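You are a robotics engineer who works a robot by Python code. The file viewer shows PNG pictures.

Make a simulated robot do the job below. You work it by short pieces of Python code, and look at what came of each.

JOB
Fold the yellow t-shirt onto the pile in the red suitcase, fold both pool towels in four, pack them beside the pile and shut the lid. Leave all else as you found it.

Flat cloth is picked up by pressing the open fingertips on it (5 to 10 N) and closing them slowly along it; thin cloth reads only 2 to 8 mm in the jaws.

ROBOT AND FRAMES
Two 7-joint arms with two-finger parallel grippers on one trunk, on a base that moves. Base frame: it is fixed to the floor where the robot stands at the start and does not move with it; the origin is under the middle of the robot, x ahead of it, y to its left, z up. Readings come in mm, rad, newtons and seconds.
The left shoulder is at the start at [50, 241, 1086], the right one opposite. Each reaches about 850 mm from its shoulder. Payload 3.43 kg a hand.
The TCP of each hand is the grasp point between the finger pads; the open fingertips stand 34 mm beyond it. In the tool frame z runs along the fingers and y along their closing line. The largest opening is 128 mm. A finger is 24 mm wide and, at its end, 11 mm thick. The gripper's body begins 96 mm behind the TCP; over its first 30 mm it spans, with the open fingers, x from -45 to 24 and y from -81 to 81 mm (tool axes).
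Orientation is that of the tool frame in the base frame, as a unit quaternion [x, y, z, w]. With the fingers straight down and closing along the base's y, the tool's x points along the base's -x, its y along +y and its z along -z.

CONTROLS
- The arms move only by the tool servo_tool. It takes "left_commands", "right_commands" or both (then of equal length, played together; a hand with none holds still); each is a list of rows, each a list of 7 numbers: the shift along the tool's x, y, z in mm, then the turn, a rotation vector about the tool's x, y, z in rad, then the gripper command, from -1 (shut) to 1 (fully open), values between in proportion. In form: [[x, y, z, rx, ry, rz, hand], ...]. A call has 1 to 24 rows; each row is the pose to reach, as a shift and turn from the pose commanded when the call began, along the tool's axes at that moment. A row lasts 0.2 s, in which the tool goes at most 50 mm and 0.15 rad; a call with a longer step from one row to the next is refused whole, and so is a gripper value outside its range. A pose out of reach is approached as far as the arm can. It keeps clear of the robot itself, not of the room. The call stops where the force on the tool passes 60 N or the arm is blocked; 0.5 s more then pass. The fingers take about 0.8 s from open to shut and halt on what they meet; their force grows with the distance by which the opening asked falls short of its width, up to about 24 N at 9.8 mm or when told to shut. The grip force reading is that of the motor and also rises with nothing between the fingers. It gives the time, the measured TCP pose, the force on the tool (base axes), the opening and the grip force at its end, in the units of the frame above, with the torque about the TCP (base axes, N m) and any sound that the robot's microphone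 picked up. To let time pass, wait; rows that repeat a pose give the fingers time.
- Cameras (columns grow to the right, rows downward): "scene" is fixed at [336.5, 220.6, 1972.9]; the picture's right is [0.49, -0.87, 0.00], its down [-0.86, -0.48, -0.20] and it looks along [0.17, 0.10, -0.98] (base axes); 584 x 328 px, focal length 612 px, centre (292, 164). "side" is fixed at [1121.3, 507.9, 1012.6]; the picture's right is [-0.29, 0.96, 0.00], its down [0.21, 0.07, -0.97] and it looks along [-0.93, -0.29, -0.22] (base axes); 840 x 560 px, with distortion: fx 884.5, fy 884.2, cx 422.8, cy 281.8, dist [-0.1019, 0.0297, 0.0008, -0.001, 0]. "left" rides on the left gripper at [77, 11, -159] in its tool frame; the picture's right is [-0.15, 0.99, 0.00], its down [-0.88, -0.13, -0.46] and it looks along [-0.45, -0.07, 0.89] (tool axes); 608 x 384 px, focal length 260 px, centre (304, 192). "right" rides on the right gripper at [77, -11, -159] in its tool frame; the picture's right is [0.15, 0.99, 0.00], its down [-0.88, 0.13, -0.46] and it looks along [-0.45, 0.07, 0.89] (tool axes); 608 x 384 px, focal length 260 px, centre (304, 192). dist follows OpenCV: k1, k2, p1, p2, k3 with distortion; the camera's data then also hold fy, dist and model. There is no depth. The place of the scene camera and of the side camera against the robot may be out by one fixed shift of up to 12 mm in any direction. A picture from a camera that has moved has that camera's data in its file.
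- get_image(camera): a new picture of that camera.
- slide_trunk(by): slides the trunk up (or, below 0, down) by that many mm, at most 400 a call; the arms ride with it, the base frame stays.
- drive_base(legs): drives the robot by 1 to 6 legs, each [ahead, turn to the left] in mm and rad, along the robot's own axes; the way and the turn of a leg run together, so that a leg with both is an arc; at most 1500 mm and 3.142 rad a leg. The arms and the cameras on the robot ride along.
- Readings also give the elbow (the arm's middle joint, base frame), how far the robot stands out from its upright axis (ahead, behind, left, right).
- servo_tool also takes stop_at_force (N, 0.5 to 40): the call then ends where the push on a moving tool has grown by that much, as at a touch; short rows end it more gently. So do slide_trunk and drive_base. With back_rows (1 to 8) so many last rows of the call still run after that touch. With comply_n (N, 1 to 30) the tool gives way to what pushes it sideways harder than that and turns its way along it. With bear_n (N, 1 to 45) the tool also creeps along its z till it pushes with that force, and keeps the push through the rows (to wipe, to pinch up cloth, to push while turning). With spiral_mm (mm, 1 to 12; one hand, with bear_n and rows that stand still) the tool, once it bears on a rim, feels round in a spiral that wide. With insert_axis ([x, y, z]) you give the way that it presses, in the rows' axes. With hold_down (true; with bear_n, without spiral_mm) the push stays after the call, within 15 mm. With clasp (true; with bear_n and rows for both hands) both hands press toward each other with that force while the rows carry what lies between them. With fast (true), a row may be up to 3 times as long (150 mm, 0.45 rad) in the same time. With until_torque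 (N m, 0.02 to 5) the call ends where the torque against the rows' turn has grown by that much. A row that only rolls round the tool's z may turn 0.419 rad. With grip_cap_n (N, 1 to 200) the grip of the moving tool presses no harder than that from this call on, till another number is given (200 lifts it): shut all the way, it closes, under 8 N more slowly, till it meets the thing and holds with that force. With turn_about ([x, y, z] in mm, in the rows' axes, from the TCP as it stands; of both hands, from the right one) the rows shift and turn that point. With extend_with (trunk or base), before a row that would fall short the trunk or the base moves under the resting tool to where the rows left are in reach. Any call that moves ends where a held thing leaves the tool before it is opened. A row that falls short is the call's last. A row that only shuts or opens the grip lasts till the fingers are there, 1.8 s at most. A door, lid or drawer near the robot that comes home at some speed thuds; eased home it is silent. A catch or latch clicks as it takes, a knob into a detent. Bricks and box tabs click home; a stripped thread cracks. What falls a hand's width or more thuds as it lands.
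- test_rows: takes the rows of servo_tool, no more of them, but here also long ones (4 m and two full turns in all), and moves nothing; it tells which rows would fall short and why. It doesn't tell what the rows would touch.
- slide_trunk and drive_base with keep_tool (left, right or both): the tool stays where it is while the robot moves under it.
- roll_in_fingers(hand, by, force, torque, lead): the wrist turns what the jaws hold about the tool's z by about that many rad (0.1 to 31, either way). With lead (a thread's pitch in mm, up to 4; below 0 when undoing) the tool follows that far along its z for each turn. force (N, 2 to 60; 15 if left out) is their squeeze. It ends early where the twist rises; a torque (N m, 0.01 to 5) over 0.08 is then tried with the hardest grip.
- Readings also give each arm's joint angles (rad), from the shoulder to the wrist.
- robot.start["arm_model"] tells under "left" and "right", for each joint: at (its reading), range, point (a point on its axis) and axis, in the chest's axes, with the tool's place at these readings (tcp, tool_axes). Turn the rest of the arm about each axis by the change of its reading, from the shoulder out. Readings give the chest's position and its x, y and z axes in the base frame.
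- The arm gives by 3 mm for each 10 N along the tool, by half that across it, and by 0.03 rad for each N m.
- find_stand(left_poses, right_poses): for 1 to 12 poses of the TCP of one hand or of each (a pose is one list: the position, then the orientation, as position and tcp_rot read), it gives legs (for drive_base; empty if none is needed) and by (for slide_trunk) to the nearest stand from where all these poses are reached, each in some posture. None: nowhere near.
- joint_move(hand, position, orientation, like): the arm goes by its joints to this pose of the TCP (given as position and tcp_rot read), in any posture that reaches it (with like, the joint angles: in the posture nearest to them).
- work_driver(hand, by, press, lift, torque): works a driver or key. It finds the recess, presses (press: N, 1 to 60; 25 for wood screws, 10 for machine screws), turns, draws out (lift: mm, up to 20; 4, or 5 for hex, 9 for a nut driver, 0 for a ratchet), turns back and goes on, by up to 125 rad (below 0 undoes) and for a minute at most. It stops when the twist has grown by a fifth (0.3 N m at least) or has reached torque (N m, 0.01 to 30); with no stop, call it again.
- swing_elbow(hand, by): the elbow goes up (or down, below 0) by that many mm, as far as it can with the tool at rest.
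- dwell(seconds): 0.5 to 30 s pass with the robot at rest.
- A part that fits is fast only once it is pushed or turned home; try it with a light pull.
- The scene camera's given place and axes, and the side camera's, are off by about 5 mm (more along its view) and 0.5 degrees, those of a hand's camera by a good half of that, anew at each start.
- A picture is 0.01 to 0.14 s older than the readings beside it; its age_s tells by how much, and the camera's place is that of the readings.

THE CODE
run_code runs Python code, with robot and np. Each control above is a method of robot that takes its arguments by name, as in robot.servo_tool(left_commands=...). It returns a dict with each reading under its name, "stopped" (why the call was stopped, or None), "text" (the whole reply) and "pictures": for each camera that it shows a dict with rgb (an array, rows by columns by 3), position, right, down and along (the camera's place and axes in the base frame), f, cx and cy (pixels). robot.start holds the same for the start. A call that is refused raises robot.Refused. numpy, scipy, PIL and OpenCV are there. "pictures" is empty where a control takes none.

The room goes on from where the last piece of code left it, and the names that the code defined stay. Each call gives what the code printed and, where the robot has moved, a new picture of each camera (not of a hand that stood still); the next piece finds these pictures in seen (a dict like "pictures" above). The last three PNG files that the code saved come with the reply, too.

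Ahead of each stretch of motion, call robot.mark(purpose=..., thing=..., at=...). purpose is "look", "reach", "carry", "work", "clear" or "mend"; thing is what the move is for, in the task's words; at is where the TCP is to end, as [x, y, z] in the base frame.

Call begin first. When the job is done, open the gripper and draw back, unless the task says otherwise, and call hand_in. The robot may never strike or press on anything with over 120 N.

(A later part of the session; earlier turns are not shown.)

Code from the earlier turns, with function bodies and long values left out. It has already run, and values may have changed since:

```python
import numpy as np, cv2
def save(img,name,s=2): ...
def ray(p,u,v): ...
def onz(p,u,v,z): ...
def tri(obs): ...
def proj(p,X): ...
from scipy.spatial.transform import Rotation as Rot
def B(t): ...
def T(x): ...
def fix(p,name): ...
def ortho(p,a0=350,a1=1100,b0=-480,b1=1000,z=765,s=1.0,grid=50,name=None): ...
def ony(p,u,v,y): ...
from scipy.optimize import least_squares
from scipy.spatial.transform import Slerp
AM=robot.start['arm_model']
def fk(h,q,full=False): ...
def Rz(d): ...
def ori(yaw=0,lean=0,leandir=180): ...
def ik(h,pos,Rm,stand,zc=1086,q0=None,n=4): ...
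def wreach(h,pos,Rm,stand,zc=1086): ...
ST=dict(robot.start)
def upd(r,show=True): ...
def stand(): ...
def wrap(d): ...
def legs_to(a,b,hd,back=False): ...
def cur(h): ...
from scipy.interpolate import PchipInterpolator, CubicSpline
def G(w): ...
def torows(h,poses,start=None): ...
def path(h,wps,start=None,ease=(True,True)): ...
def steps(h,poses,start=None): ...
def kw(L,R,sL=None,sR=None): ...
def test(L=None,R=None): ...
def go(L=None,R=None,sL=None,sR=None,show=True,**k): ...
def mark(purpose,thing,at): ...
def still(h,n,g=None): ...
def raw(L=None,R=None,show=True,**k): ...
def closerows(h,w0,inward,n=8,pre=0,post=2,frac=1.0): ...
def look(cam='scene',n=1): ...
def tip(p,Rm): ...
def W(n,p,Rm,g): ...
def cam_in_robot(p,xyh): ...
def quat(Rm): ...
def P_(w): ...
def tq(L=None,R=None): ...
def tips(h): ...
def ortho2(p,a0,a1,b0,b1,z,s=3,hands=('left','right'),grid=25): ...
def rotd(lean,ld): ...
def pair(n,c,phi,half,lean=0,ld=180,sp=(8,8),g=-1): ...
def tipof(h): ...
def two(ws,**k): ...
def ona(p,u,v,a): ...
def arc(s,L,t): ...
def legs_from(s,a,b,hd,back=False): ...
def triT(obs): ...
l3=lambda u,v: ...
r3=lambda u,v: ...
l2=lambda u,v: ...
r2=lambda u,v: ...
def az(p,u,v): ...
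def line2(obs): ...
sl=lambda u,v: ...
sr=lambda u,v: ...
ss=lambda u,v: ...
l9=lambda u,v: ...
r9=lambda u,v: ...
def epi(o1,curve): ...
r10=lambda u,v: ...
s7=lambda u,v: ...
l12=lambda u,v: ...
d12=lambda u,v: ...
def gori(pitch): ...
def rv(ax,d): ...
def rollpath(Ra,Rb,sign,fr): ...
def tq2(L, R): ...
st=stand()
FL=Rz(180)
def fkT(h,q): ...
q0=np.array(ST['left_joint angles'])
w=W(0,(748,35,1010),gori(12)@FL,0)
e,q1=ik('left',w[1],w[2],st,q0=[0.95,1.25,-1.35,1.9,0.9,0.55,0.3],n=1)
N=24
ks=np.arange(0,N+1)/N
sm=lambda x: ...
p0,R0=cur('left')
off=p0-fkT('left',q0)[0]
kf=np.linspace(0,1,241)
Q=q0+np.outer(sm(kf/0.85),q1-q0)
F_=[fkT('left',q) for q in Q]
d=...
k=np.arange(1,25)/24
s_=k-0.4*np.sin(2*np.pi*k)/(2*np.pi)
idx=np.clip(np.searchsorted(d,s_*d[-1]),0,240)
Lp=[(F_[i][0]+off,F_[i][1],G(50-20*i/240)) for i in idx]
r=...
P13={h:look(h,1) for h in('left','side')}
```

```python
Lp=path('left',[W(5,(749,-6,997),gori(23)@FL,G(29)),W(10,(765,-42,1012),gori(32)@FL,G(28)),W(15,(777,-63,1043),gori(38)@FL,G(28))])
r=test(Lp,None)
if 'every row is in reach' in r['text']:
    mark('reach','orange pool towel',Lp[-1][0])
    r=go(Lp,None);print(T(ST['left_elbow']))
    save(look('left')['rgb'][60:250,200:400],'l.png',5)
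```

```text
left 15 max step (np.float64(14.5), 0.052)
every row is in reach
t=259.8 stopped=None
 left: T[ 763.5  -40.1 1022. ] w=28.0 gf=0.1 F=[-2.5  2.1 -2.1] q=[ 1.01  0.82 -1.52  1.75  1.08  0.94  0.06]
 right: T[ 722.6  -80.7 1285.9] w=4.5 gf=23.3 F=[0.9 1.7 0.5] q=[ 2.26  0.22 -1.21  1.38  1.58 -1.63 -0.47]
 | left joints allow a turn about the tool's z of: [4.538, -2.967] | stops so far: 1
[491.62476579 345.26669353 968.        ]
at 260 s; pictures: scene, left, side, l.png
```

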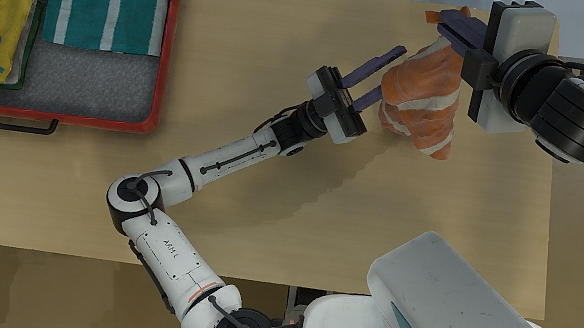

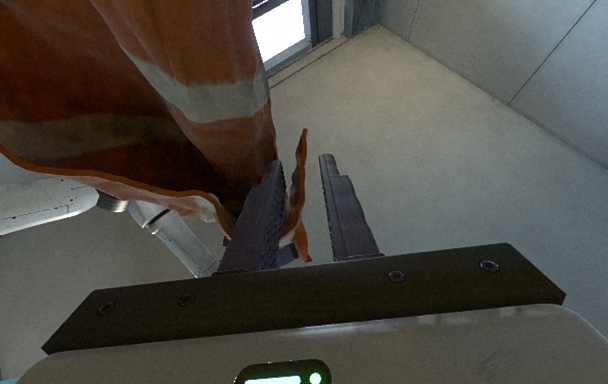

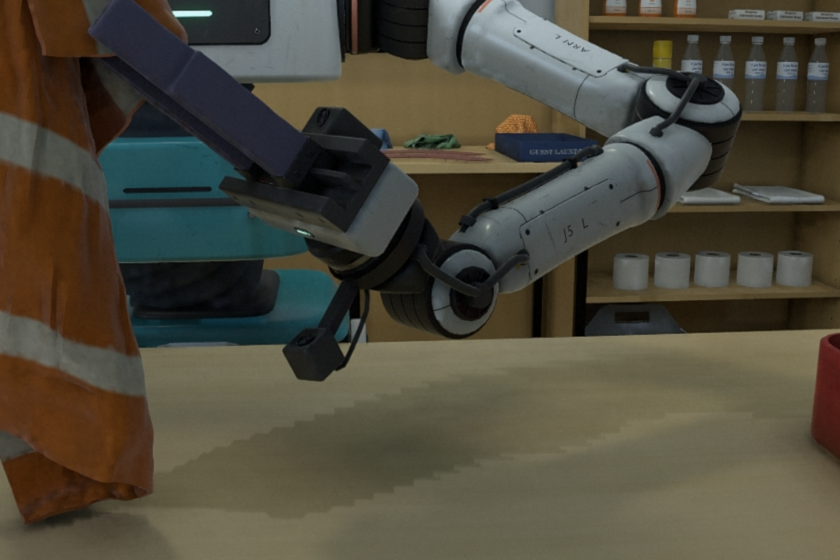

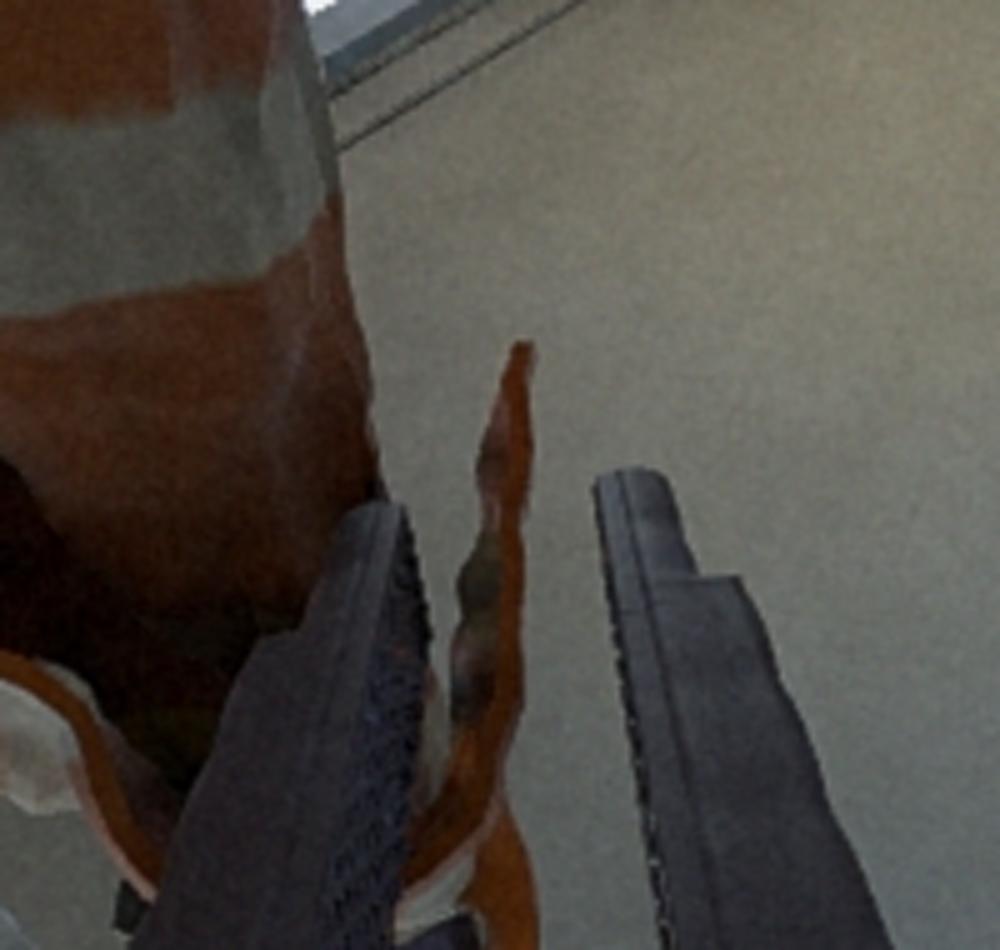

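```python
mark('work','orange pool towel',cur('left')[0])
r=raw([[0,0,2,0,0,0,G(20)],[0,0,4,0,0,0,G(10)],[0,0,4,0,0,0,-1],[0,0,4,0,0,0,-1],[0,0,4,0,0,0,-1]],None)
save(look('left')['rgb'][60:250,200:400],'l.png',5)
print(tipof('left'),tipof('right'),np.linalg.norm(tipof('left')-tipof('right')))
```

```text
t=266.6 stopped=None
 left: T[ 765.3  -42.5 1024.3] w=3.4 gf=8.3 F=[-2.5  2.5 -1.5] q=[ 1.03  0.81 -1.54  1.74  1.09  0.96  0.05]
 right: T[ 722.6  -80.7 1285.9] w=4.5 gf=22.9 F=[1.  1.7 0.6] q=[ 2.26  0.22 -1.21  1.39  1.58 -1.63 -0.47]
 | stops so far: 1
[ 779.13016819  -65.37323237 1045.31747799] [ 744.5132751   -70.53747177 1261.92837491] 219.4203256763687
at 267 s; pictures: scene, left, side, l.png
```

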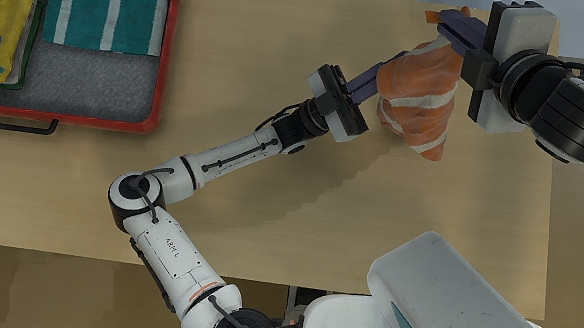

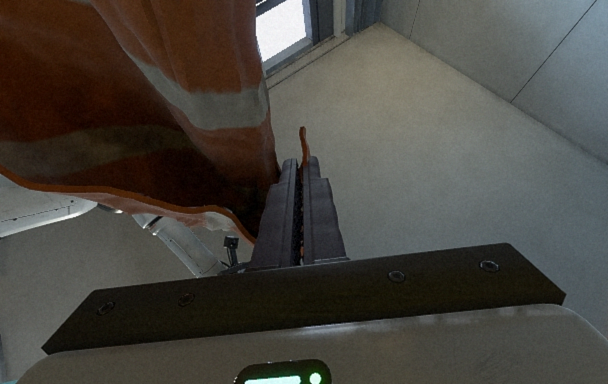

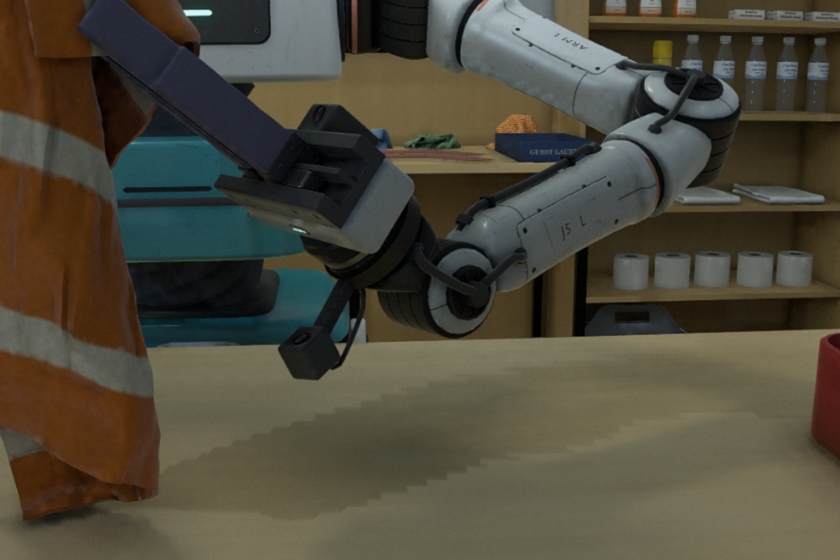

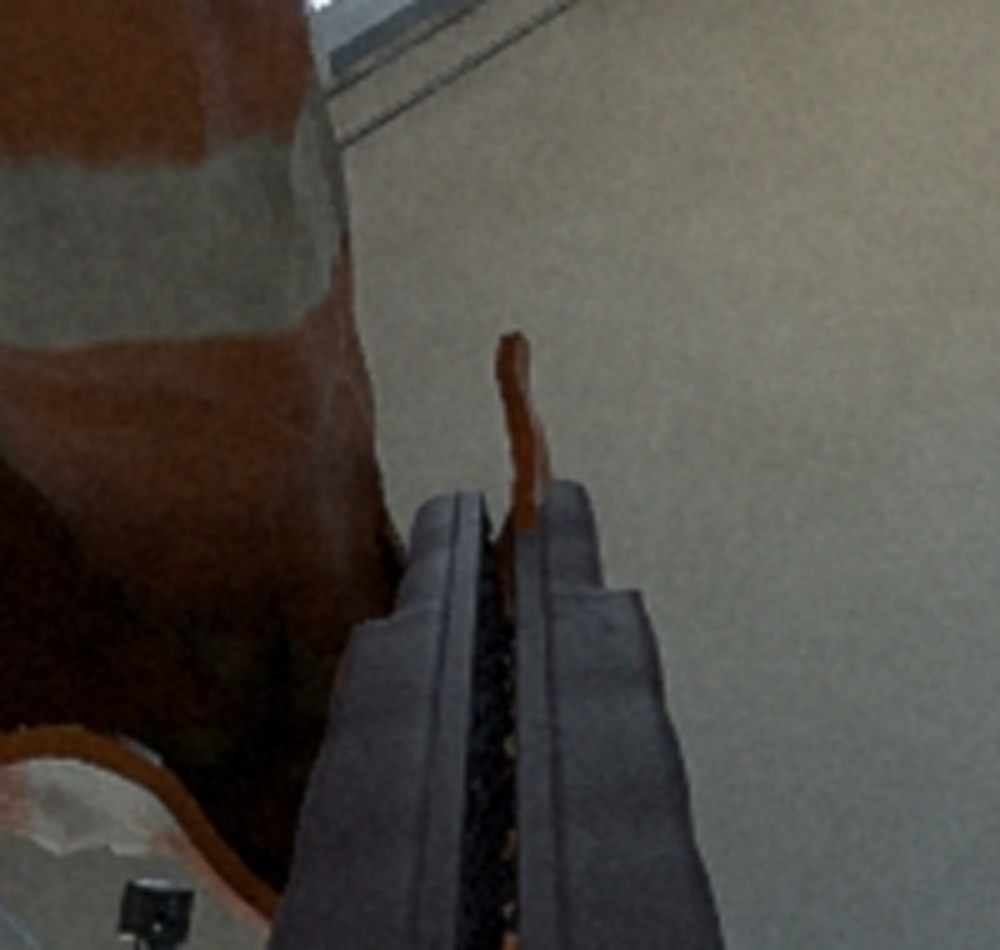

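```python
Rg2=cur('left')[1];Rf2=ori(180,68,180)
N=34;k=np.arange(1,N+1)/N;s_=k-0.45*np.sin(2*np.pi*k)/(2*np.pi)
Rs2,ang,ro=rollpath(Rg2,Rf2,+1,s_);print(ang,ro)
tl=PchipInterpolator([0,.25,.5,.75,1],np.array([tipof('left'),(808,-15,1072),(812,15,1135),(804,16,1212),(800,6,1282)]))(s_)
tr=PchipInterpolator([0,.25,.5,.75,1],np.array([tipof('right'),(757,-100,1268),(773,-150,1274),(789,-198,1279),(800,-226,1282)]))(s_)
Rr=Slerp([0,1],Rot.from_matrix(np.array([cur('right')[1],ori(0,60,180)])))(s_).as_matrix()
print(np.linalg.norm(tl-tr,axis=1).round(0))
LA=[(tip(tl[i],Rs2[i]),Rs2[i],-1) for i in range(N)];RA=[(tip(tr[i],Rr[i]),Rr[i],-1) for i in range(N)]
print(steps('left',LA),steps('right',RA))
print(tq(LA[1::2],RA[1::2]))
```

```text
81.61826136810059 190.33011973479006
[220. 220. 220. 220. 220. 220. 220. 220. 220. 220. 220. 219. 219. 219.
 219. 220. 219. 219. 219. 219. 221. 223. 224. 226. 227. 228. 229. 230.
 230. 231. 231. 232. 232. 232.]
(np.float64(14.8), 0.154) (np.float64(9.0), 0.069)
every row is in reach
at 267 s; pictures: scene, side
```

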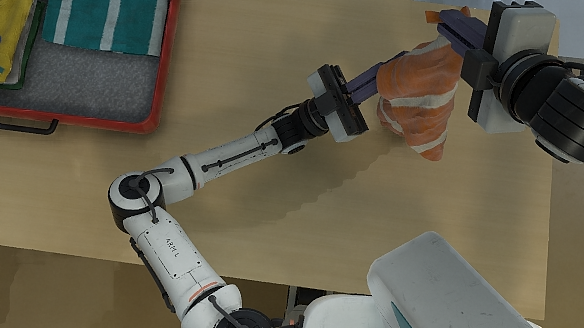

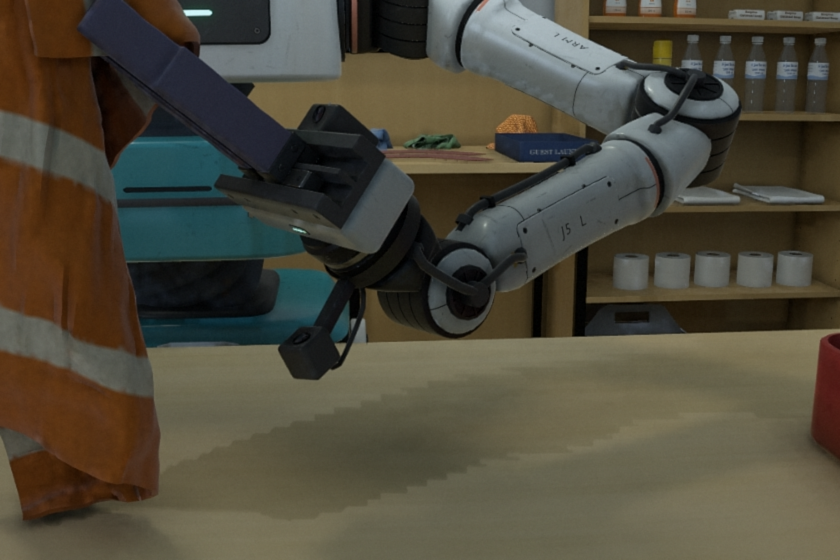

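```python
import inspect
print(len(LA),len(RA))
for i in range(0,len(LA),3):
    print(i, np.round(LA[i][0]), np.round(RA[i][0]), LA[i][2:], RA[i][2:])
print(stand(), tipof('left'), tipof('right'))
```

```text
34 34
0 [ 767.  -39. 1025.] [ 723.  -82. 1286.] (-1,) (-1,)
3 [ 773.  -27. 1030.] [ 725.  -87. 1287.] (-1,) (-1,)
6 [ 780.  -13. 1039.] [ 727.  -94. 1288.] (-1,) (-1,)
9 [ 784.    2. 1053.] [ 731. -106. 1289.] (-1,) (-1,)
12 [ 784.   17. 1078.] [ 736. -124. 1291.] (-1,) (-1,)
15 [ 783.   30. 1116.] [ 743. -149. 1292.] (-1,) (-1,)
18 [ 779.   28. 1158.] [ 751. -174. 1294.] (-1,) (-1,)
21 [ 773.   25. 1200.] [ 758. -195. 1296.] (-1,) (-1,)
24 [ 770.   22. 1234.] [ 763. -209. 1297.] (-1,) (-1,)
27 [ 769.   16. 1260.] [ 766. -217. 1298.] (-1,) (-1,)
30 [ 768.   11. 1279.] [ 769. -223. 1299.] (-1,) (-1,)
33 [ 768.    6. 1295.] [ 771. -226. 1299.] (-1,) (-1,)
[ 2.48119687e+02 -1.08670148e+02  1.72396215e-01] [ 779.13016819  -65.37323237 1045.31747799] [ 744.5132751   -70.53747177 1261.92837491]
at 267 s; pictures: none, as the robot has not moved
```

```python
def resample(h,P,N):
    p0,R0=cur(h)
    ps=np.array([p0]+[x[0] for x in P]);Rs=Rot.from_matrix(np.array([R0]+[x[1] for x in P]))
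    t=np.arange(len(P)+1);tt=np.arange(1,N+1)/N*len(P)
    pp=PchipInterpolator(t,ps)(tt);rr=Slerp(t,Rs)(tt).as_matrix()
    return [(pp[i],rr[i],-1) for i in range(N)]
LA2=resample('left',LA,38);RA2=resample('right',RA,38)
print(steps('left',LA2),steps('right',RA2))
print([round(float(np.linalg.norm((l[0]+34*l[1][:,2])-(r[0]+34*r[1][:,2])))) for l,r in zip(LA2,RA2)])
mark('work','orange pool towel',(770,-110,1297))
r=go(LA2[:19],RA2[:19])
print(r['stopped'])
if not r['stopped']:
    r=go(LA2[19:],RA2[19:]);print(r['stopped'])
print(tipof('left'),tipof('right'))
```

```text
(np.float64(13.3), 0.138) (np.float64(8.0), 0.062)
[220, 220, 220, 220, 220, 220, 220, 220, 220, 220, 220, 220, 219, 219, 219, 219, 219, 219, 219, 219, 219, 219, 220, 222, 223, 225, 226, 227, 228, 229, 230, 230, 231, 231, 231, 232, 232, 232]
t=271.0 stopped=None
 left: T[ 782.1   30.2 1129.5] w=3.4 gf=7.5 F=[-2.4  0.5 -2. ] q=[ 1.82  1.14 -1.82  2.35  2.87  0.77 -2.69]
 right: T[ 745.8 -157.1 1292.4] w=4.4 gf=22.6 F=[2.5 1.7 0.1] q=[ 2.24  0.44 -1.23  1.64  1.41 -1.6   0.35]
 | left joints allow a turn about the tool's z of: [0.698, -5.585] | right joints allow a turn about the tool's z of: [2.793, -3.316] | stops so far: 1
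None
t=272.5 stopped=None
 left: T[ 780.    29.7 1145.6] w=3.4 gf=8.3 F=[-0.3 -0.3 -2.3] q=[ 2.56  0.85 -2.56  2.37  2.86  0.9  -2.39]
 right: T[ 749.7 -171.8 1294. ] w=4.4 gf=22.6 F=[2.7 2.  0.2] q=[ 2.24  0.46 -1.24  1.66  1.38 -1.61  0.46]
 | left hand out of reach, approached as far as the arm can: row 2 (row 2: joint 3, 5 at its end (1 is at the shoulder); short by 9.0 mm and 0.087 rad) | left joints allow a turn about the tool's z of: [0.524, -5.411] | right joints allow a turn about the tool's z of: [2.618, -3.491] | stops so far: 1
None
[ 810.82989405   15.89746204 1149.52134022] [ 777.63748557 -165.55944577 1275.60505839]
at 273 s; pictures: scene, right, left, side
```

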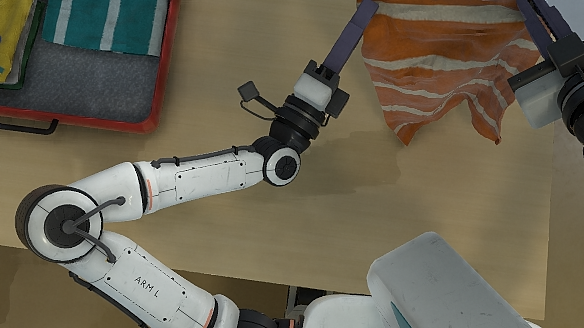

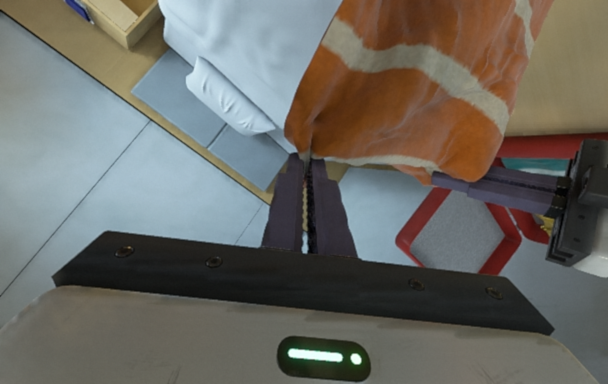

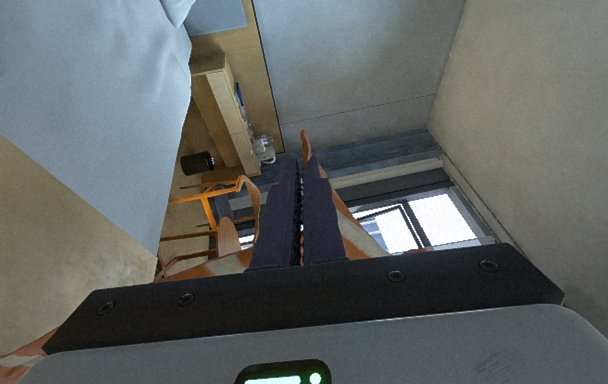

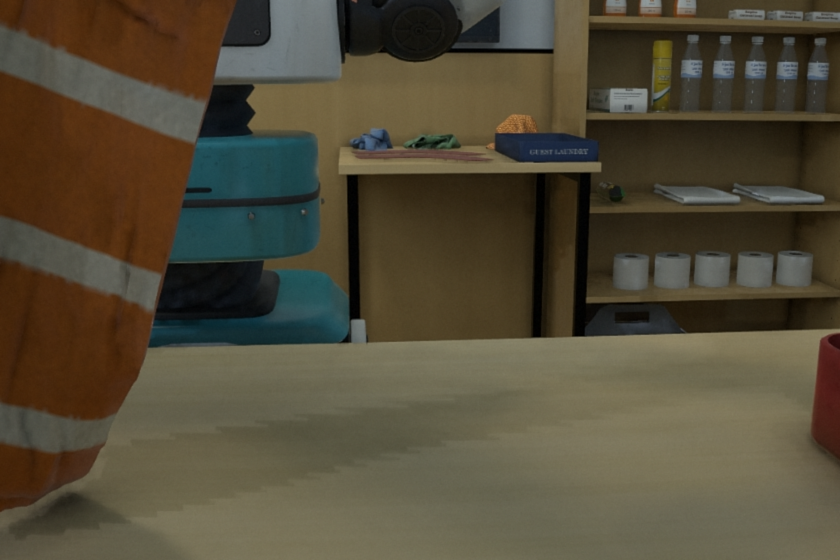

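```python
lo,hi=np.array(AM['left']['range']).T
def allik(h,pos,Rm,st=None,n=60,zc=None,seed=0):
    st=stand() if st is None else st
    zc=ST['chest position'][2] if zc is None else zc
    Rb=Rz(st[2]);p=Rb.T@(np.array(pos,float)-[st[0],st[1],zc]);Rr=Rb.T@Rm
    lo,hi=np.array(AM[h]['range']).T
    rng=np.random.default_rng(seed);out=[]
    for k in range(n):
        qs=rng.uniform(lo+.05,hi-.05)
        def f(q):
            x,o=fk(h,q);return np.r_[x-p,200*Rot.from_matrix(o@Rr.T).as_rotvec(),0.02*(q-qs)]
        r=least_squares(f,qs,bounds=(lo+.02,hi-.02),max_nfev=50)
        if np.linalg.norm(r.fun[:6])<1: out.append(r.x)
    return out
pe,Re,_=LA2[-1]
S=allik('left',pe,Re,n=50)
S.sort(key=lambda q:(np.sign(q[5]),q[0]))
for q in S:
    x,o,pts=fkT('left',q);print(np.round(q,2),'elbow',np.round(pts[3]))
x,o,pts=fkT('left',ST['left_joint angles']);print('now',np.round(x),np.round(o,2),[np.round(p) for p in pts])
```

```text
[ 1.91  0.4  -0.9   1.8   0.84 -1.91 -2.14] elbow [ 568.  240. 1195.]
[ 1.95  0.43 -0.96  1.8   0.89 -1.87 -2.11] elbow [ 561.  248. 1205.]
[ 2.17  0.53 -1.24  1.8   1.09 -1.68 -1.98] elbow [ 522.  274. 1249.]
[ 2.67  0.54 -1.86  1.8   1.41 -1.27 -1.84] elbow [ 428.  276. 1329.]
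[ 1.83  0.33 -0.79  1.8  -2.41  1.99  0.92] elbow [ 582.  221. 1175.]
[ 1.83  0.33 -0.79  1.8  -2.41  1.99  0.92] elbow [ 582.  221. 1175.]
[ 1.95  0.43 -0.96  1.8  -2.25  1.87  1.04] elbow [ 561.  248. 1205.]
[ 2.22  0.54 -1.3   1.8  -2.02  1.64  1.18] elbow [ 513.  276. 1257.]
[ 2.24  0.55 -1.33  1.8  -2.    1.63  1.19] elbow [ 509.  278. 1261.]
[ 2.28  0.55 -1.38  1.8  -1.98  1.59  1.2 ] elbow [ 502.  280. 1268.]
[ 2.46  0.57 -1.59  1.8  -1.86  1.45  1.26] elbow [ 470.  283. 1297.]
[ 2.48  0.57 -1.63  1.8  -1.85  1.43  1.26] elbow [ 465.  282. 1301.]
[ 2.62  0.55 -1.8   1.8  -1.76  1.31  1.29] elbow [ 437.  278. 1323.]
now [ 776.   31. 1145.] [[ 0.41 -0.11  0.91]
 [ 0.91  0.02 -0.41]
 [ 0.02  0.99  0.11]] [array([ 298.,   68., 1086.]), array([ 297.,  133., 1086.]), array([ 331.,  203., 1138.]), array([ 428.,  359., 1255.]), array([ 483.,  288., 1215.]), array([ 563.,  127., 1118.]), array([ 612.,  105., 1125.])]
at 273 s; pictures: none, as the robot has not moved
```

```python
q0=np.array(ST['left_joint angles']);rt=tipof('right')
_,_,rp=fkT('right',ST['right_joint angles']);print('right pts',[np.round(p) for p in rp],rt)
def jl(qa,qb,n=10,show=True):
    out=[]
    for f in np.linspace(0,1,n+1):
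        q=qa+(qb-qa)*f;x,o,pts=fkT('left',q);t=x+34*o[:,2]
        out.append((t,o,pts))
        if show: print(f'{f:.1f}',np.round(t),'d',round(np.linalg.norm(t-rt)),'z',np.round(o[:,2],2),'x',np.round(o[:,0],2),'wr',np.round(pts[5]),'el',np.round(pts[3]))
    return out
for qb in ([2.17,0.53,-1.24,1.8,1.09,-1.68,-1.98],[2.67,0.54,-1.86,1.8,1.41,-1.27,-1.84]):
    jl(q0,np.array(qb));print()
print(tq([LA2[-1]],[RA2[-1]]))
```

```text
right pts [array([ 299., -285., 1086.]), array([ 299., -350., 1086.]), array([ 364., -391., 1138.]), array([ 519., -471., 1269.]), array([ 539., -393., 1326.]), array([ 552., -214., 1422.]), array([ 597., -204., 1393.])] [ 777.63748557 -165.55944577 1275.60505839]
0.0 [ 807.   17. 1149.] d 224 z [ 0.91 -0.41  0.11] x [0.41 0.91 0.02] wr [ 563.  127. 1118.] el [ 428.  359. 1255.]
0.1 [ 774.  -71. 1166.] d 145 z [ 0.74 -0.67  0.09] x [0.65 0.74 0.16] wr [ 574.  109. 1141.] el [ 438.  350. 1258.]
0.2 [ 731. -135. 1165.] d 124 z [ 0.55 -0.83 -0.  ] x [0.79 0.53 0.31] wr [ 581.   89. 1165.] el [ 448.  342. 1260.]
0.3 [ 695. -173. 1151.] d 149 z [ 0.4  -0.9  -0.15] x [0.84 0.3  0.46] wr [ 586.   70. 1191.] el [ 458.  333. 1261.]
0.4 [ 676. -189. 1133.] d 176 z [ 0.33 -0.89 -0.31] x [0.81 0.1  0.58] wr [ 587.   52. 1217.] el [ 468.  325. 1261.]
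0.5 [ 679. -185. 1121.] d 184 z [ 0.35 -0.82 -0.46] x [ 0.74 -0.06  0.67] wr [ 585.   36. 1244.] el [ 478.  316. 1261.]
0.6 [ 701. -169. 1124.] d 170 z [ 0.45 -0.71 -0.55] x [ 0.65 -0.16  0.74] wr [ 581.   22. 1272.] el [ 487.  307. 1260.]
0.7 [ 734. -141. 1146.] d 139 z [ 0.59 -0.57 -0.57] x [ 0.57 -0.2   0.79] wr [ 574.   12. 1301.] el [ 496.  299. 1258.]
0.8 [ 767. -103. 1185.] d 111 z [ 0.74 -0.4  -0.53] x [ 0.5  -0.19  0.84] wr [ 567.    5. 1329.] el [ 505.  290. 1255.]
0.9 [ 792.  -54. 1234.] d 120 z [ 0.86 -0.21 -0.46] x [ 0.44 -0.12  0.89] wr [ 559.    4. 1357.] el [ 514.  282. 1252.]
1.0 [ 801.    6. 1282.] d 173 z [ 0.93 -0.   -0.38] x [0.38 0.01 0.93] wr [ 551.    7. 1384.] el [ 522.  274. 1248.]

0.0 [ 807.   17. 1149.] d 224 z [ 0.91 -0.41  0.11] x [0.41 0.91 0.02] wr [ 563.  127. 1118.] el [ 428.  359. 1255.]
0.1 [ 787.  -47. 1169.] d 159 z [ 0.79 -0.61  0.1 ] x [0.59 0.79 0.14] wr [ 574.  117. 1142.] el [ 429.  351. 1263.]
0.2 [ 761.  -97. 1175.] d 123 z [ 0.66 -0.75  0.03] x [0.72 0.64 0.27] wr [ 583.  106. 1167.] el [ 431.  343. 1271.]
0.3 [ 738. -130. 1170.] d 119 z [ 0.55 -0.83 -0.09] x [0.78 0.48 0.4 ] wr [ 589.   95. 1193.] el [ 431.  336. 1279.]
0.4 [ 724. -145. 1158.] d 131 z [ 0.49 -0.84 -0.23] x [0.8  0.32 0.51] wr [ 592.   82. 1220.] el [ 432.  327. 1287.]
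0.5 [ 724. -144. 1147.] d 141 z [ 0.49 -0.79 -0.37] x [0.77 0.19 0.61] wr [ 592.   69. 1248.] el [ 432.  319. 1295.]
0.6 [ 735. -129. 1144.] d 143 z [ 0.54 -0.69 -0.49] x [0.72 0.08 0.68] wr [ 590.   56. 1276.] el [ 432.  311. 1302.]
0.7 [ 756. -103. 1156.] d 137 z [ 0.64 -0.54 -0.55] x [0.66 0.01 0.75] wr [ 584.   43. 1303.] el [ 431.  302. 1309.]
0.8 [ 778.  -70. 1184.] d 133 z [ 0.75 -0.37 -0.55] x [ 0.58 -0.02  0.81] wr [ 576.   31. 1331.] el [ 430.  294. 1316.]
0.9 [ 796.  -32. 1228.] d 143 z [ 0.86 -0.19 -0.48] x [ 0.49 -0.02  0.87] wr [ 564.   19. 1358.] el [ 429.  285. 1323.]
1.0 [ 802.   10. 1284.] d 177 z [ 0.93  0.01 -0.37] x [0.37 0.01 0.93] wr [ 551.    7. 1384.] el [ 427.  276. 1329.]

left hand would fall short: row 1 (row 1: joint 3, 5 at its end (1 is at the shoulder); short by 150.0 mm and 1.571 rad; another posture of the arm reaches the last pose; with extend_with the robot looks for a place from which the rows are in reach)
at 276 s; pictures: scene, side
```

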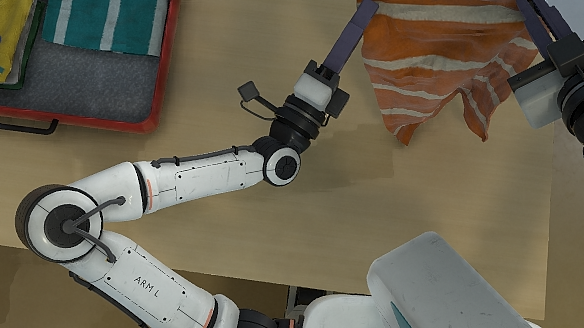

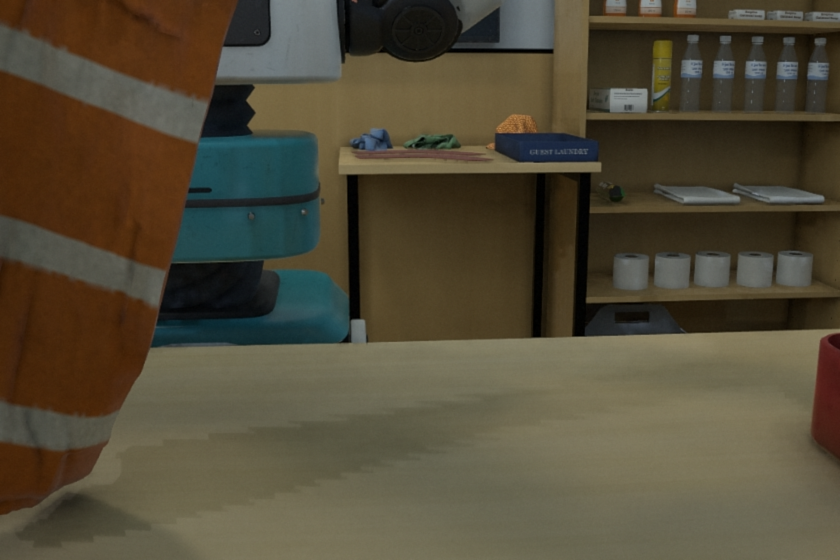

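```python
q0=np.array(ST['left_joint angles']);rt=tipof('right');lt=tipof('left')
qe=np.array([2.25,0.54,-1.35,1.8,1.15,-1.61,-1.95])
def tipq(q):
    x,o,pts=fkT('left',q);return x+34*o[:,2],o
off=lt-tipq(q0)[0];print('model offset',off)
K=10
tA=lt;tB=np.array([800,50,1282.])
def res(v):
    Q=np.vstack([q0,v.reshape(K,7)]);r=[]
    for k in range(1,K+1):
        t,o=tipq(Q[k]);f=k/K
        r+=list((t+off-(tA+(tB-tA)*f))*0.05)
    t,o=tipq(Q[K]);r+=list(20*Rot.from_matrix(o@LA2[-1][1].T).as_rotvec())
    r+=list((np.diff(Q,axis=0)*[3,3,2,3,1,2,1]).ravel())
    return np.array(r)
v0=np.array([q0+(qe-q0)*k/K for k in range(1,K+1)])
sol=least_squares(res,np.clip(v0,lo+.06,hi-.06).ravel(),bounds=(np.tile(lo+.05,K),np.tile(hi-.05,K)),max_nfev=60)
Q=np.vstack([q0,sol.x.reshape(K,7)])
for q in Q:
    t,o=tipq(q);_,_,pts=fkT('left',q);print(np.round(q,2),np.round(t+off),round(np.linalg.norm(t+off-rt)),np.round(o[:,2],2),np.round(o[:,0],2),np.round(pts[3]))
for k in (4,5,6):
    print(k);jl(q0,Q[k],6)
```

```text
model offset [ 3.64071811 -1.1506831   0.43616944]
[ 2.56  0.85 -2.56  2.37  2.86  0.9  -2.39] [ 811.   16. 1150.] 223 [ 0.91 -0.41  0.11] [0.41 0.91 0.02] [ 428.  359. 1255.]
[ 2.56  0.98 -2.52  2.33  2.81  0.7  -2.34] [ 810.   19. 1163.] 218 [ 0.87 -0.48  0.11] [ 0.49  0.87 -0.06] [ 410.  383. 1231.]
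[ 2.61  1.06 -2.52  2.26  2.72  0.48 -2.29] [ 809.   22. 1176.] 215 [ 0.82 -0.56  0.09] [ 0.56  0.83 -0.04] [ 393.  397. 1218.]
[ 2.66  1.1  -2.52  2.18  2.58  0.27 -2.24] [ 808.   26. 1189.] 212 [ 0.78 -0.63  0.06] [0.62 0.78 0.07] [ 381.  403. 1214.]
[ 2.73  1.1  -2.51  2.1   2.4   0.06 -2.19] [ 807.   29. 1203.] 210 [ 0.74 -0.67 -0.02] [0.65 0.72 0.25] [ 372.  403. 1219.]
[ 2.8   1.06 -2.47  2.03  2.22 -0.14 -2.15] [ 806.   33. 1216.] 209 [ 0.74 -0.66 -0.12] [0.64 0.63 0.45] [ 366.  398. 1233.]
[ 2.85  1.   -2.41  1.98  2.05 -0.33 -2.1 ] [ 805.   36. 1229.] 209 [ 0.76 -0.6  -0.24] [0.59 0.5  0.63] [ 363.  387. 1253.]
[ 2.89  0.92 -2.34  1.94  1.9  -0.52 -2.05] [ 803.   40. 1242.] 209 [ 0.8  -0.49 -0.33] [0.54 0.37 0.76] [ 361.  370. 1277.]
[ 2.91  0.82 -2.27  1.91  1.77 -0.7  -2.  ] [ 802.   43. 1255.] 211 [ 0.85 -0.35 -0.39] [0.48 0.24 0.85] [ 361.  348. 1301.]
[ 2.92  0.71 -2.21  1.89  1.66 -0.87 -1.95] [ 801.   47. 1269.] 214 [ 0.9  -0.18 -0.4 ] [0.42 0.11 0.9 ] [ 363.  322. 1324.]
[ 2.92  0.59 -2.17  1.87  1.55 -1.04 -1.9 ] [ 800.   51. 1281.] 218 [ 0.93 -0.   -0.37] [ 0.37 -0.    0.93] [ 367.  292. 1343.]
4
0.0 [ 807.   17. 1149.] d 224 z [ 0.91 -0.41  0.11] x [0.41 0.91 0.02] wr [ 563.  127. 1118.] el [ 428.  359. 1255.]
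0.2 [ 807.    8. 1166.] d 207 z [ 0.87 -0.48  0.12] x [0.48 0.88 0.05] wr [ 573.  138. 1133.] el [ 418.  367. 1251.]
0.3 [ 805.    3. 1180.] d 196 z [ 0.83 -0.54  0.12] x [0.54 0.84 0.08] wr [ 581.  150. 1147.] el [ 408.  375. 1246.]
0.5 [ 804.    3. 1191.] d 190 z [ 0.8  -0.6   0.11] x [0.58 0.8  0.12] wr [ 589.  163. 1162.] el [ 398.  383. 1240.]
0.7 [ 802.    7. 1198.] d 191 z [ 0.77 -0.63  0.08] x [0.62 0.77 0.17] wr [ 595.  178. 1177.] el [ 389.  390. 1234.]
0.8 [ 802.   16. 1202.] d 197 z [ 0.75 -0.66  0.04] x [0.64 0.74 0.21] wr [ 599.  194. 1192.] el [ 380.  397. 1227.]
1.0 [ 803.   30. 1202.] d 211 z [ 0.74 -0.67 -0.02] x [0.65 0.72 0.25] wr [ 602.  211. 1206.] el [ 372.  403. 1219.]
5
0.0 [ 807.   17. 1149.] d 224 z [ 0.91 -0.41  0.11] x [0.41 0.91 0.02] wr [ 563.  127. 1118.] el [ 428.  359. 1255.]
0.2 [ 8.040e+02 -1.000e+00  1.174e+03] d 196 z [ 0.85 -0.51  0.13] x [0.51 0.86 0.08] wr [ 575.  137. 1138.] el [ 417.  366. 1253.]
0.3 [ 800.  -11. 1192.] d 177 z [ 0.79 -0.59  0.12] x [0.58 0.8  0.15] wr [ 585.  149. 1159.] el [ 406.  373. 1251.]
0.5 [ 796.  -14. 1205.] d 168 z [ 0.75 -0.65  0.09] x [0.62 0.75 0.23] wr [ 593.  163. 1181.] el [ 395.  379. 1247.]
0.7 [ 795.   -8. 1212.] d 171 z [ 0.73 -0.69  0.03] x [0.65 0.7  0.31] wr [ 599.  178. 1204.] el [ 385.  386. 1243.]
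0.8 [ 797.    8. 1215.] d 185 z [ 0.72 -0.69 -0.04] x [0.65 0.66 0.38] wr [ 602.  195. 1226.] el [ 375.  392. 1238.]
1.0 [ 802.   34. 1215.] d 210 z [ 0.74 -0.66 -0.12] x [0.64 0.63 0.45] wr [ 603.  213. 1248.] el [ 366.  398. 1233.]
6
0.0 [ 807.   17. 1149.] d 224 z [ 0.91 -0.41  0.11] x [0.41 0.91 0.02] wr [ 563.  127. 1118.] el [ 428.  359. 1255.]
0.2 [ 800.  -12. 1180.] d 182 z [ 0.83 -0.54  0.13] x [0.53 0.84 0.11] wr [ 576.  135. 1144.] el [ 416.  364. 1256.]
0.3 [ 791.  -30. 1201.] d 155 z [ 0.75 -0.65  0.11] x [0.62 0.76 0.22] wr [ 587.  145. 1172.] el [ 405.  368. 1257.]
0.5 [ 784.  -36. 1213.] d 145 z [ 0.7  -0.71  0.04] x [0.66 0.67 0.34] wr [ 595.  156. 1201.] el [ 394.  373. 1257.]
0.7 [ 784.  -27. 1219.] d 150 z [ 0.69 -0.73 -0.05] x [0.66 0.6  0.45] wr [ 598.  169. 1231.] el [ 383.  378. 1257.]
0.8 [ 790.   -3. 1223.] d 172 z [ 0.71 -0.69 -0.14] x [0.64 0.54 0.55] wr [ 599.  184. 1262.] el [ 373.  382. 1255.]
1.0 [ 801.   37. 1229.] d 209 z [ 0.76 -0.6  -0.24] x [0.59 0.5  0.63] wr [ 595.  200. 1292.] el [ 363.  387. 1253.]
at 276 s; pictures: none, as the robot has not moved
```

```python
qm=Q[6].copy();t,o=tipq(qm)
tm=t+off+np.array([0,8,0]);pm=tm-34*o[:,2]
print(np.round(tm),np.linalg.norm(tm-rt))
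mark('work','orange pool towel',pm)
r=robot.joint_move(hand='left',position=[float(x) for x in B(pm)],orientation=[float(x) for x in quat(o)],like=[float(x) for x in qm]) if False else None
```

```text
[ 805.   44. 1229.] 216.43208975264594
at 276 s; pictures: none, as the robot has not moved
```

```python
r=robot.joint_move(hand='left',position=[float(x) for x in B(pm)],orientation=quat(o),like=[float(x) for x in qm]);upd(r)
print(tipof('left'),tipof('right'))
L=path('left',[W(12,(815,6,1275),ori(180,66,180),-1)]);R=path('right',[W(12,(815,-226,1275),ori(0,62,180),-1)])
test(L,R)
print([round(float(np.linalg.norm((l[0]+34*l[1][:,2])-(r[0]+34*r[1][:,2])))) for l,r in zip(L,R)])
```

```text
t=278.1 stopped=None
 left: T[ 779.2   65.2 1236.9] w=3.4 gf=8.4 F=[ 0.  -1.3  0.8] q=[ 2.75  1.08 -2.28  1.97  1.96 -0.41 -2.07]
 right: T[ 750.2 -171.5 1294.5] w=4.4 gf=22.5 F=[ 2.2  2.7 -0.4] q=[ 2.24  0.47 -1.24  1.66  1.38 -1.61  0.46]
[ 805.09982561   44.65531844 1228.91974949] [ 778.12260596 -165.12583524 1276.12497223]
left 12 max step (np.float64(10.0), 0.116)
right 12 max step (np.float64(8.2), 0.088)
every row is in reach
[217, 217, 218, 219, 220, 222, 224, 226, 228, 230, 231, 232]
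at 278 s; pictures: scene, left, side
```

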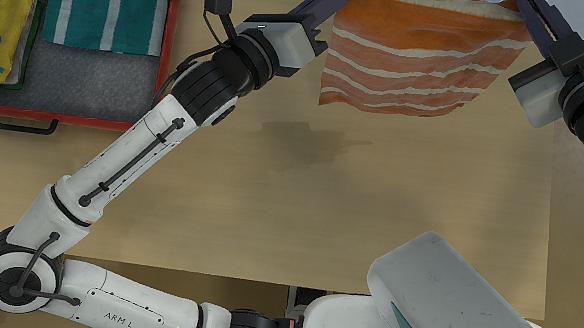

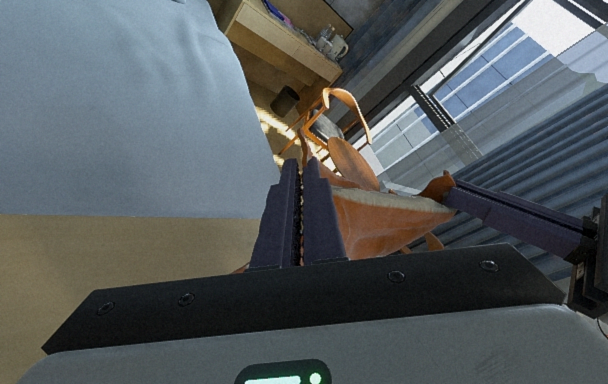

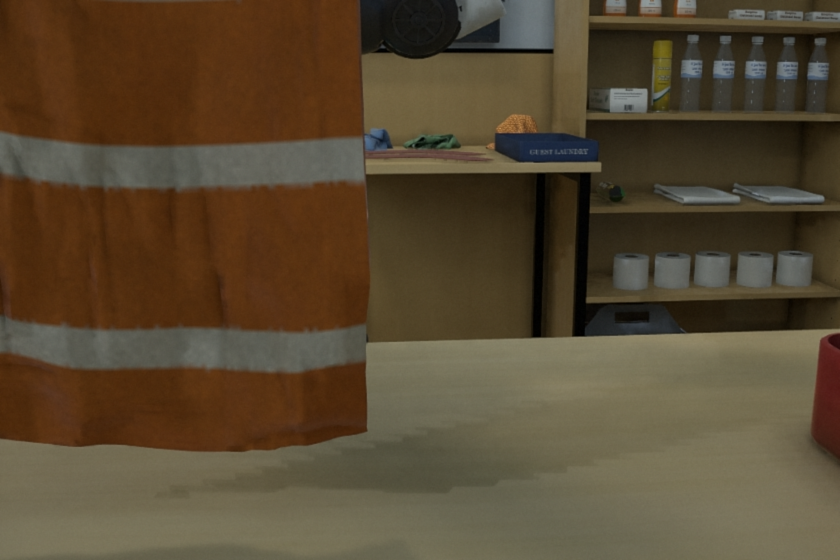

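```python
L=path('left',[W(8,(870,14,1255),ori(185,68,175)@Rz(-10),-1),W(18,(970,6,1250),ori(180,68,180),-1)])
L=path('left',[W(18,(970,6,1250),ori(180,68,180),-1)]);R=path('right',[W(18,(970,-226,1250),ori(0,66,180),-1)])
r=test(L,R)
print([round(float(np.linalg.norm((l[0]+34*l[1][:,2])-(r[0]+34*r[1][:,2])))) for l,r in zip(L,R)])
if 'every row is in reach' in r['text']:
    mark('work','orange pool towel',(940,-110,1263))
    r=go(L,R);print(tipof('left'),tipof('right'))
```

```text
left 18 max step (np.float64(14.7), 0.079)
right 18 max step (np.float64(17.0), 0.06)
every row is in reach
[217, 217, 217, 217, 218, 219, 219, 220, 222, 223, 225, 226, 227, 229, 230, 231, 231, 232]
t=284.2 stopped=None
 left: T[ 938.     3.9 1263.1] w=3.8 gf=9.5 F=[-0.9 -3.8 -2.1] q=[ 2.49  0.28 -2.17  1.3   1.46 -0.86 -2.  ]
 right: T[ 939.2 -225.6 1264.4] w=4.4 gf=23.1 F=[1.  6.1 0. ] q=[ 2.02  0.36 -1.37  1.26  0.96 -1.31  0.91]
 | left joints allow a turn about the tool's z of: [0.873, -5.061] | right joints allow a turn about the tool's z of: [2.793, -4.014] | stops so far: 1
[ 969.56392481    3.81908143 1250.4745187 ] [ 970.31016289 -225.54562926 1250.65991041]
at 284 s; pictures: scene, right, left, side
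```

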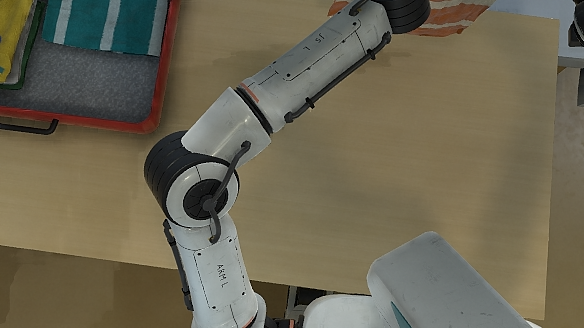

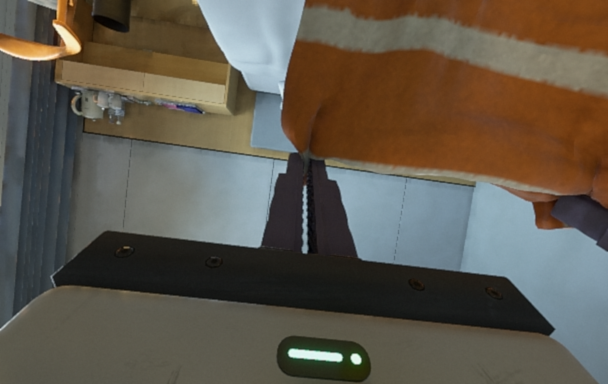

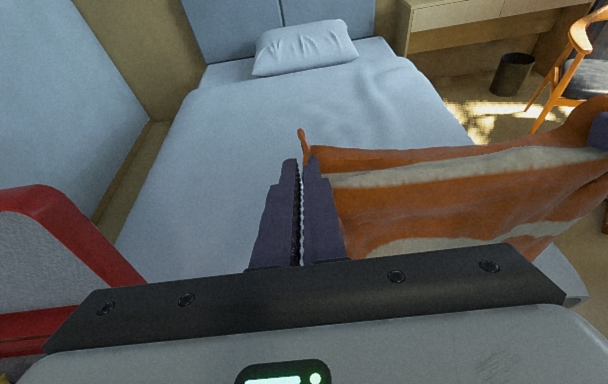

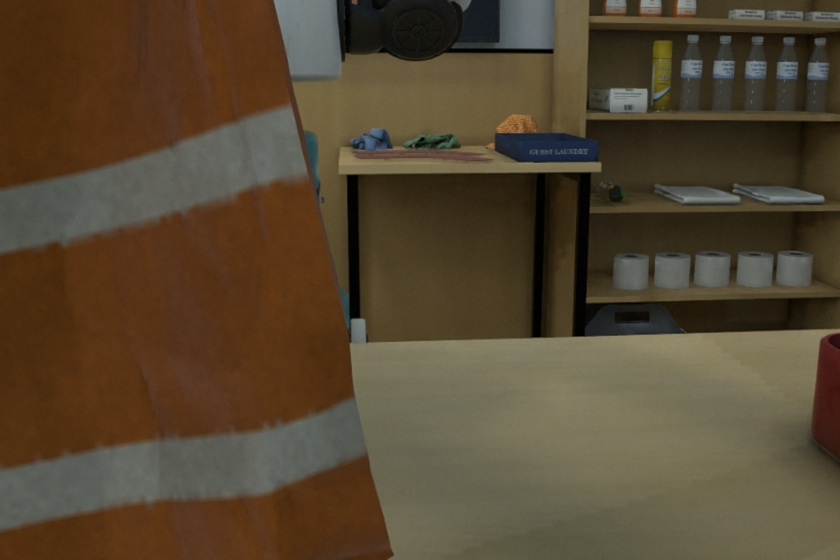

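```python
ps=look('side');pc=look('scene');pr=look('right');pl=look('left')
save(ps['rgb'],'s.png',1);save(pr['rgb'],'r.png',2);save(pl['rgb'],'l.png',2)
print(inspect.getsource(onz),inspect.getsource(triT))
for h in('left','right'): print(tipof(h))
```

```text
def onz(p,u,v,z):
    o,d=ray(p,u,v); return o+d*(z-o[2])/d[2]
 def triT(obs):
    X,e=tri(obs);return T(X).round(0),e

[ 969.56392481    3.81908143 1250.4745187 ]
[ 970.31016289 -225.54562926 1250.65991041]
at 285 s; pictures: s.png, r.png, l.png
```

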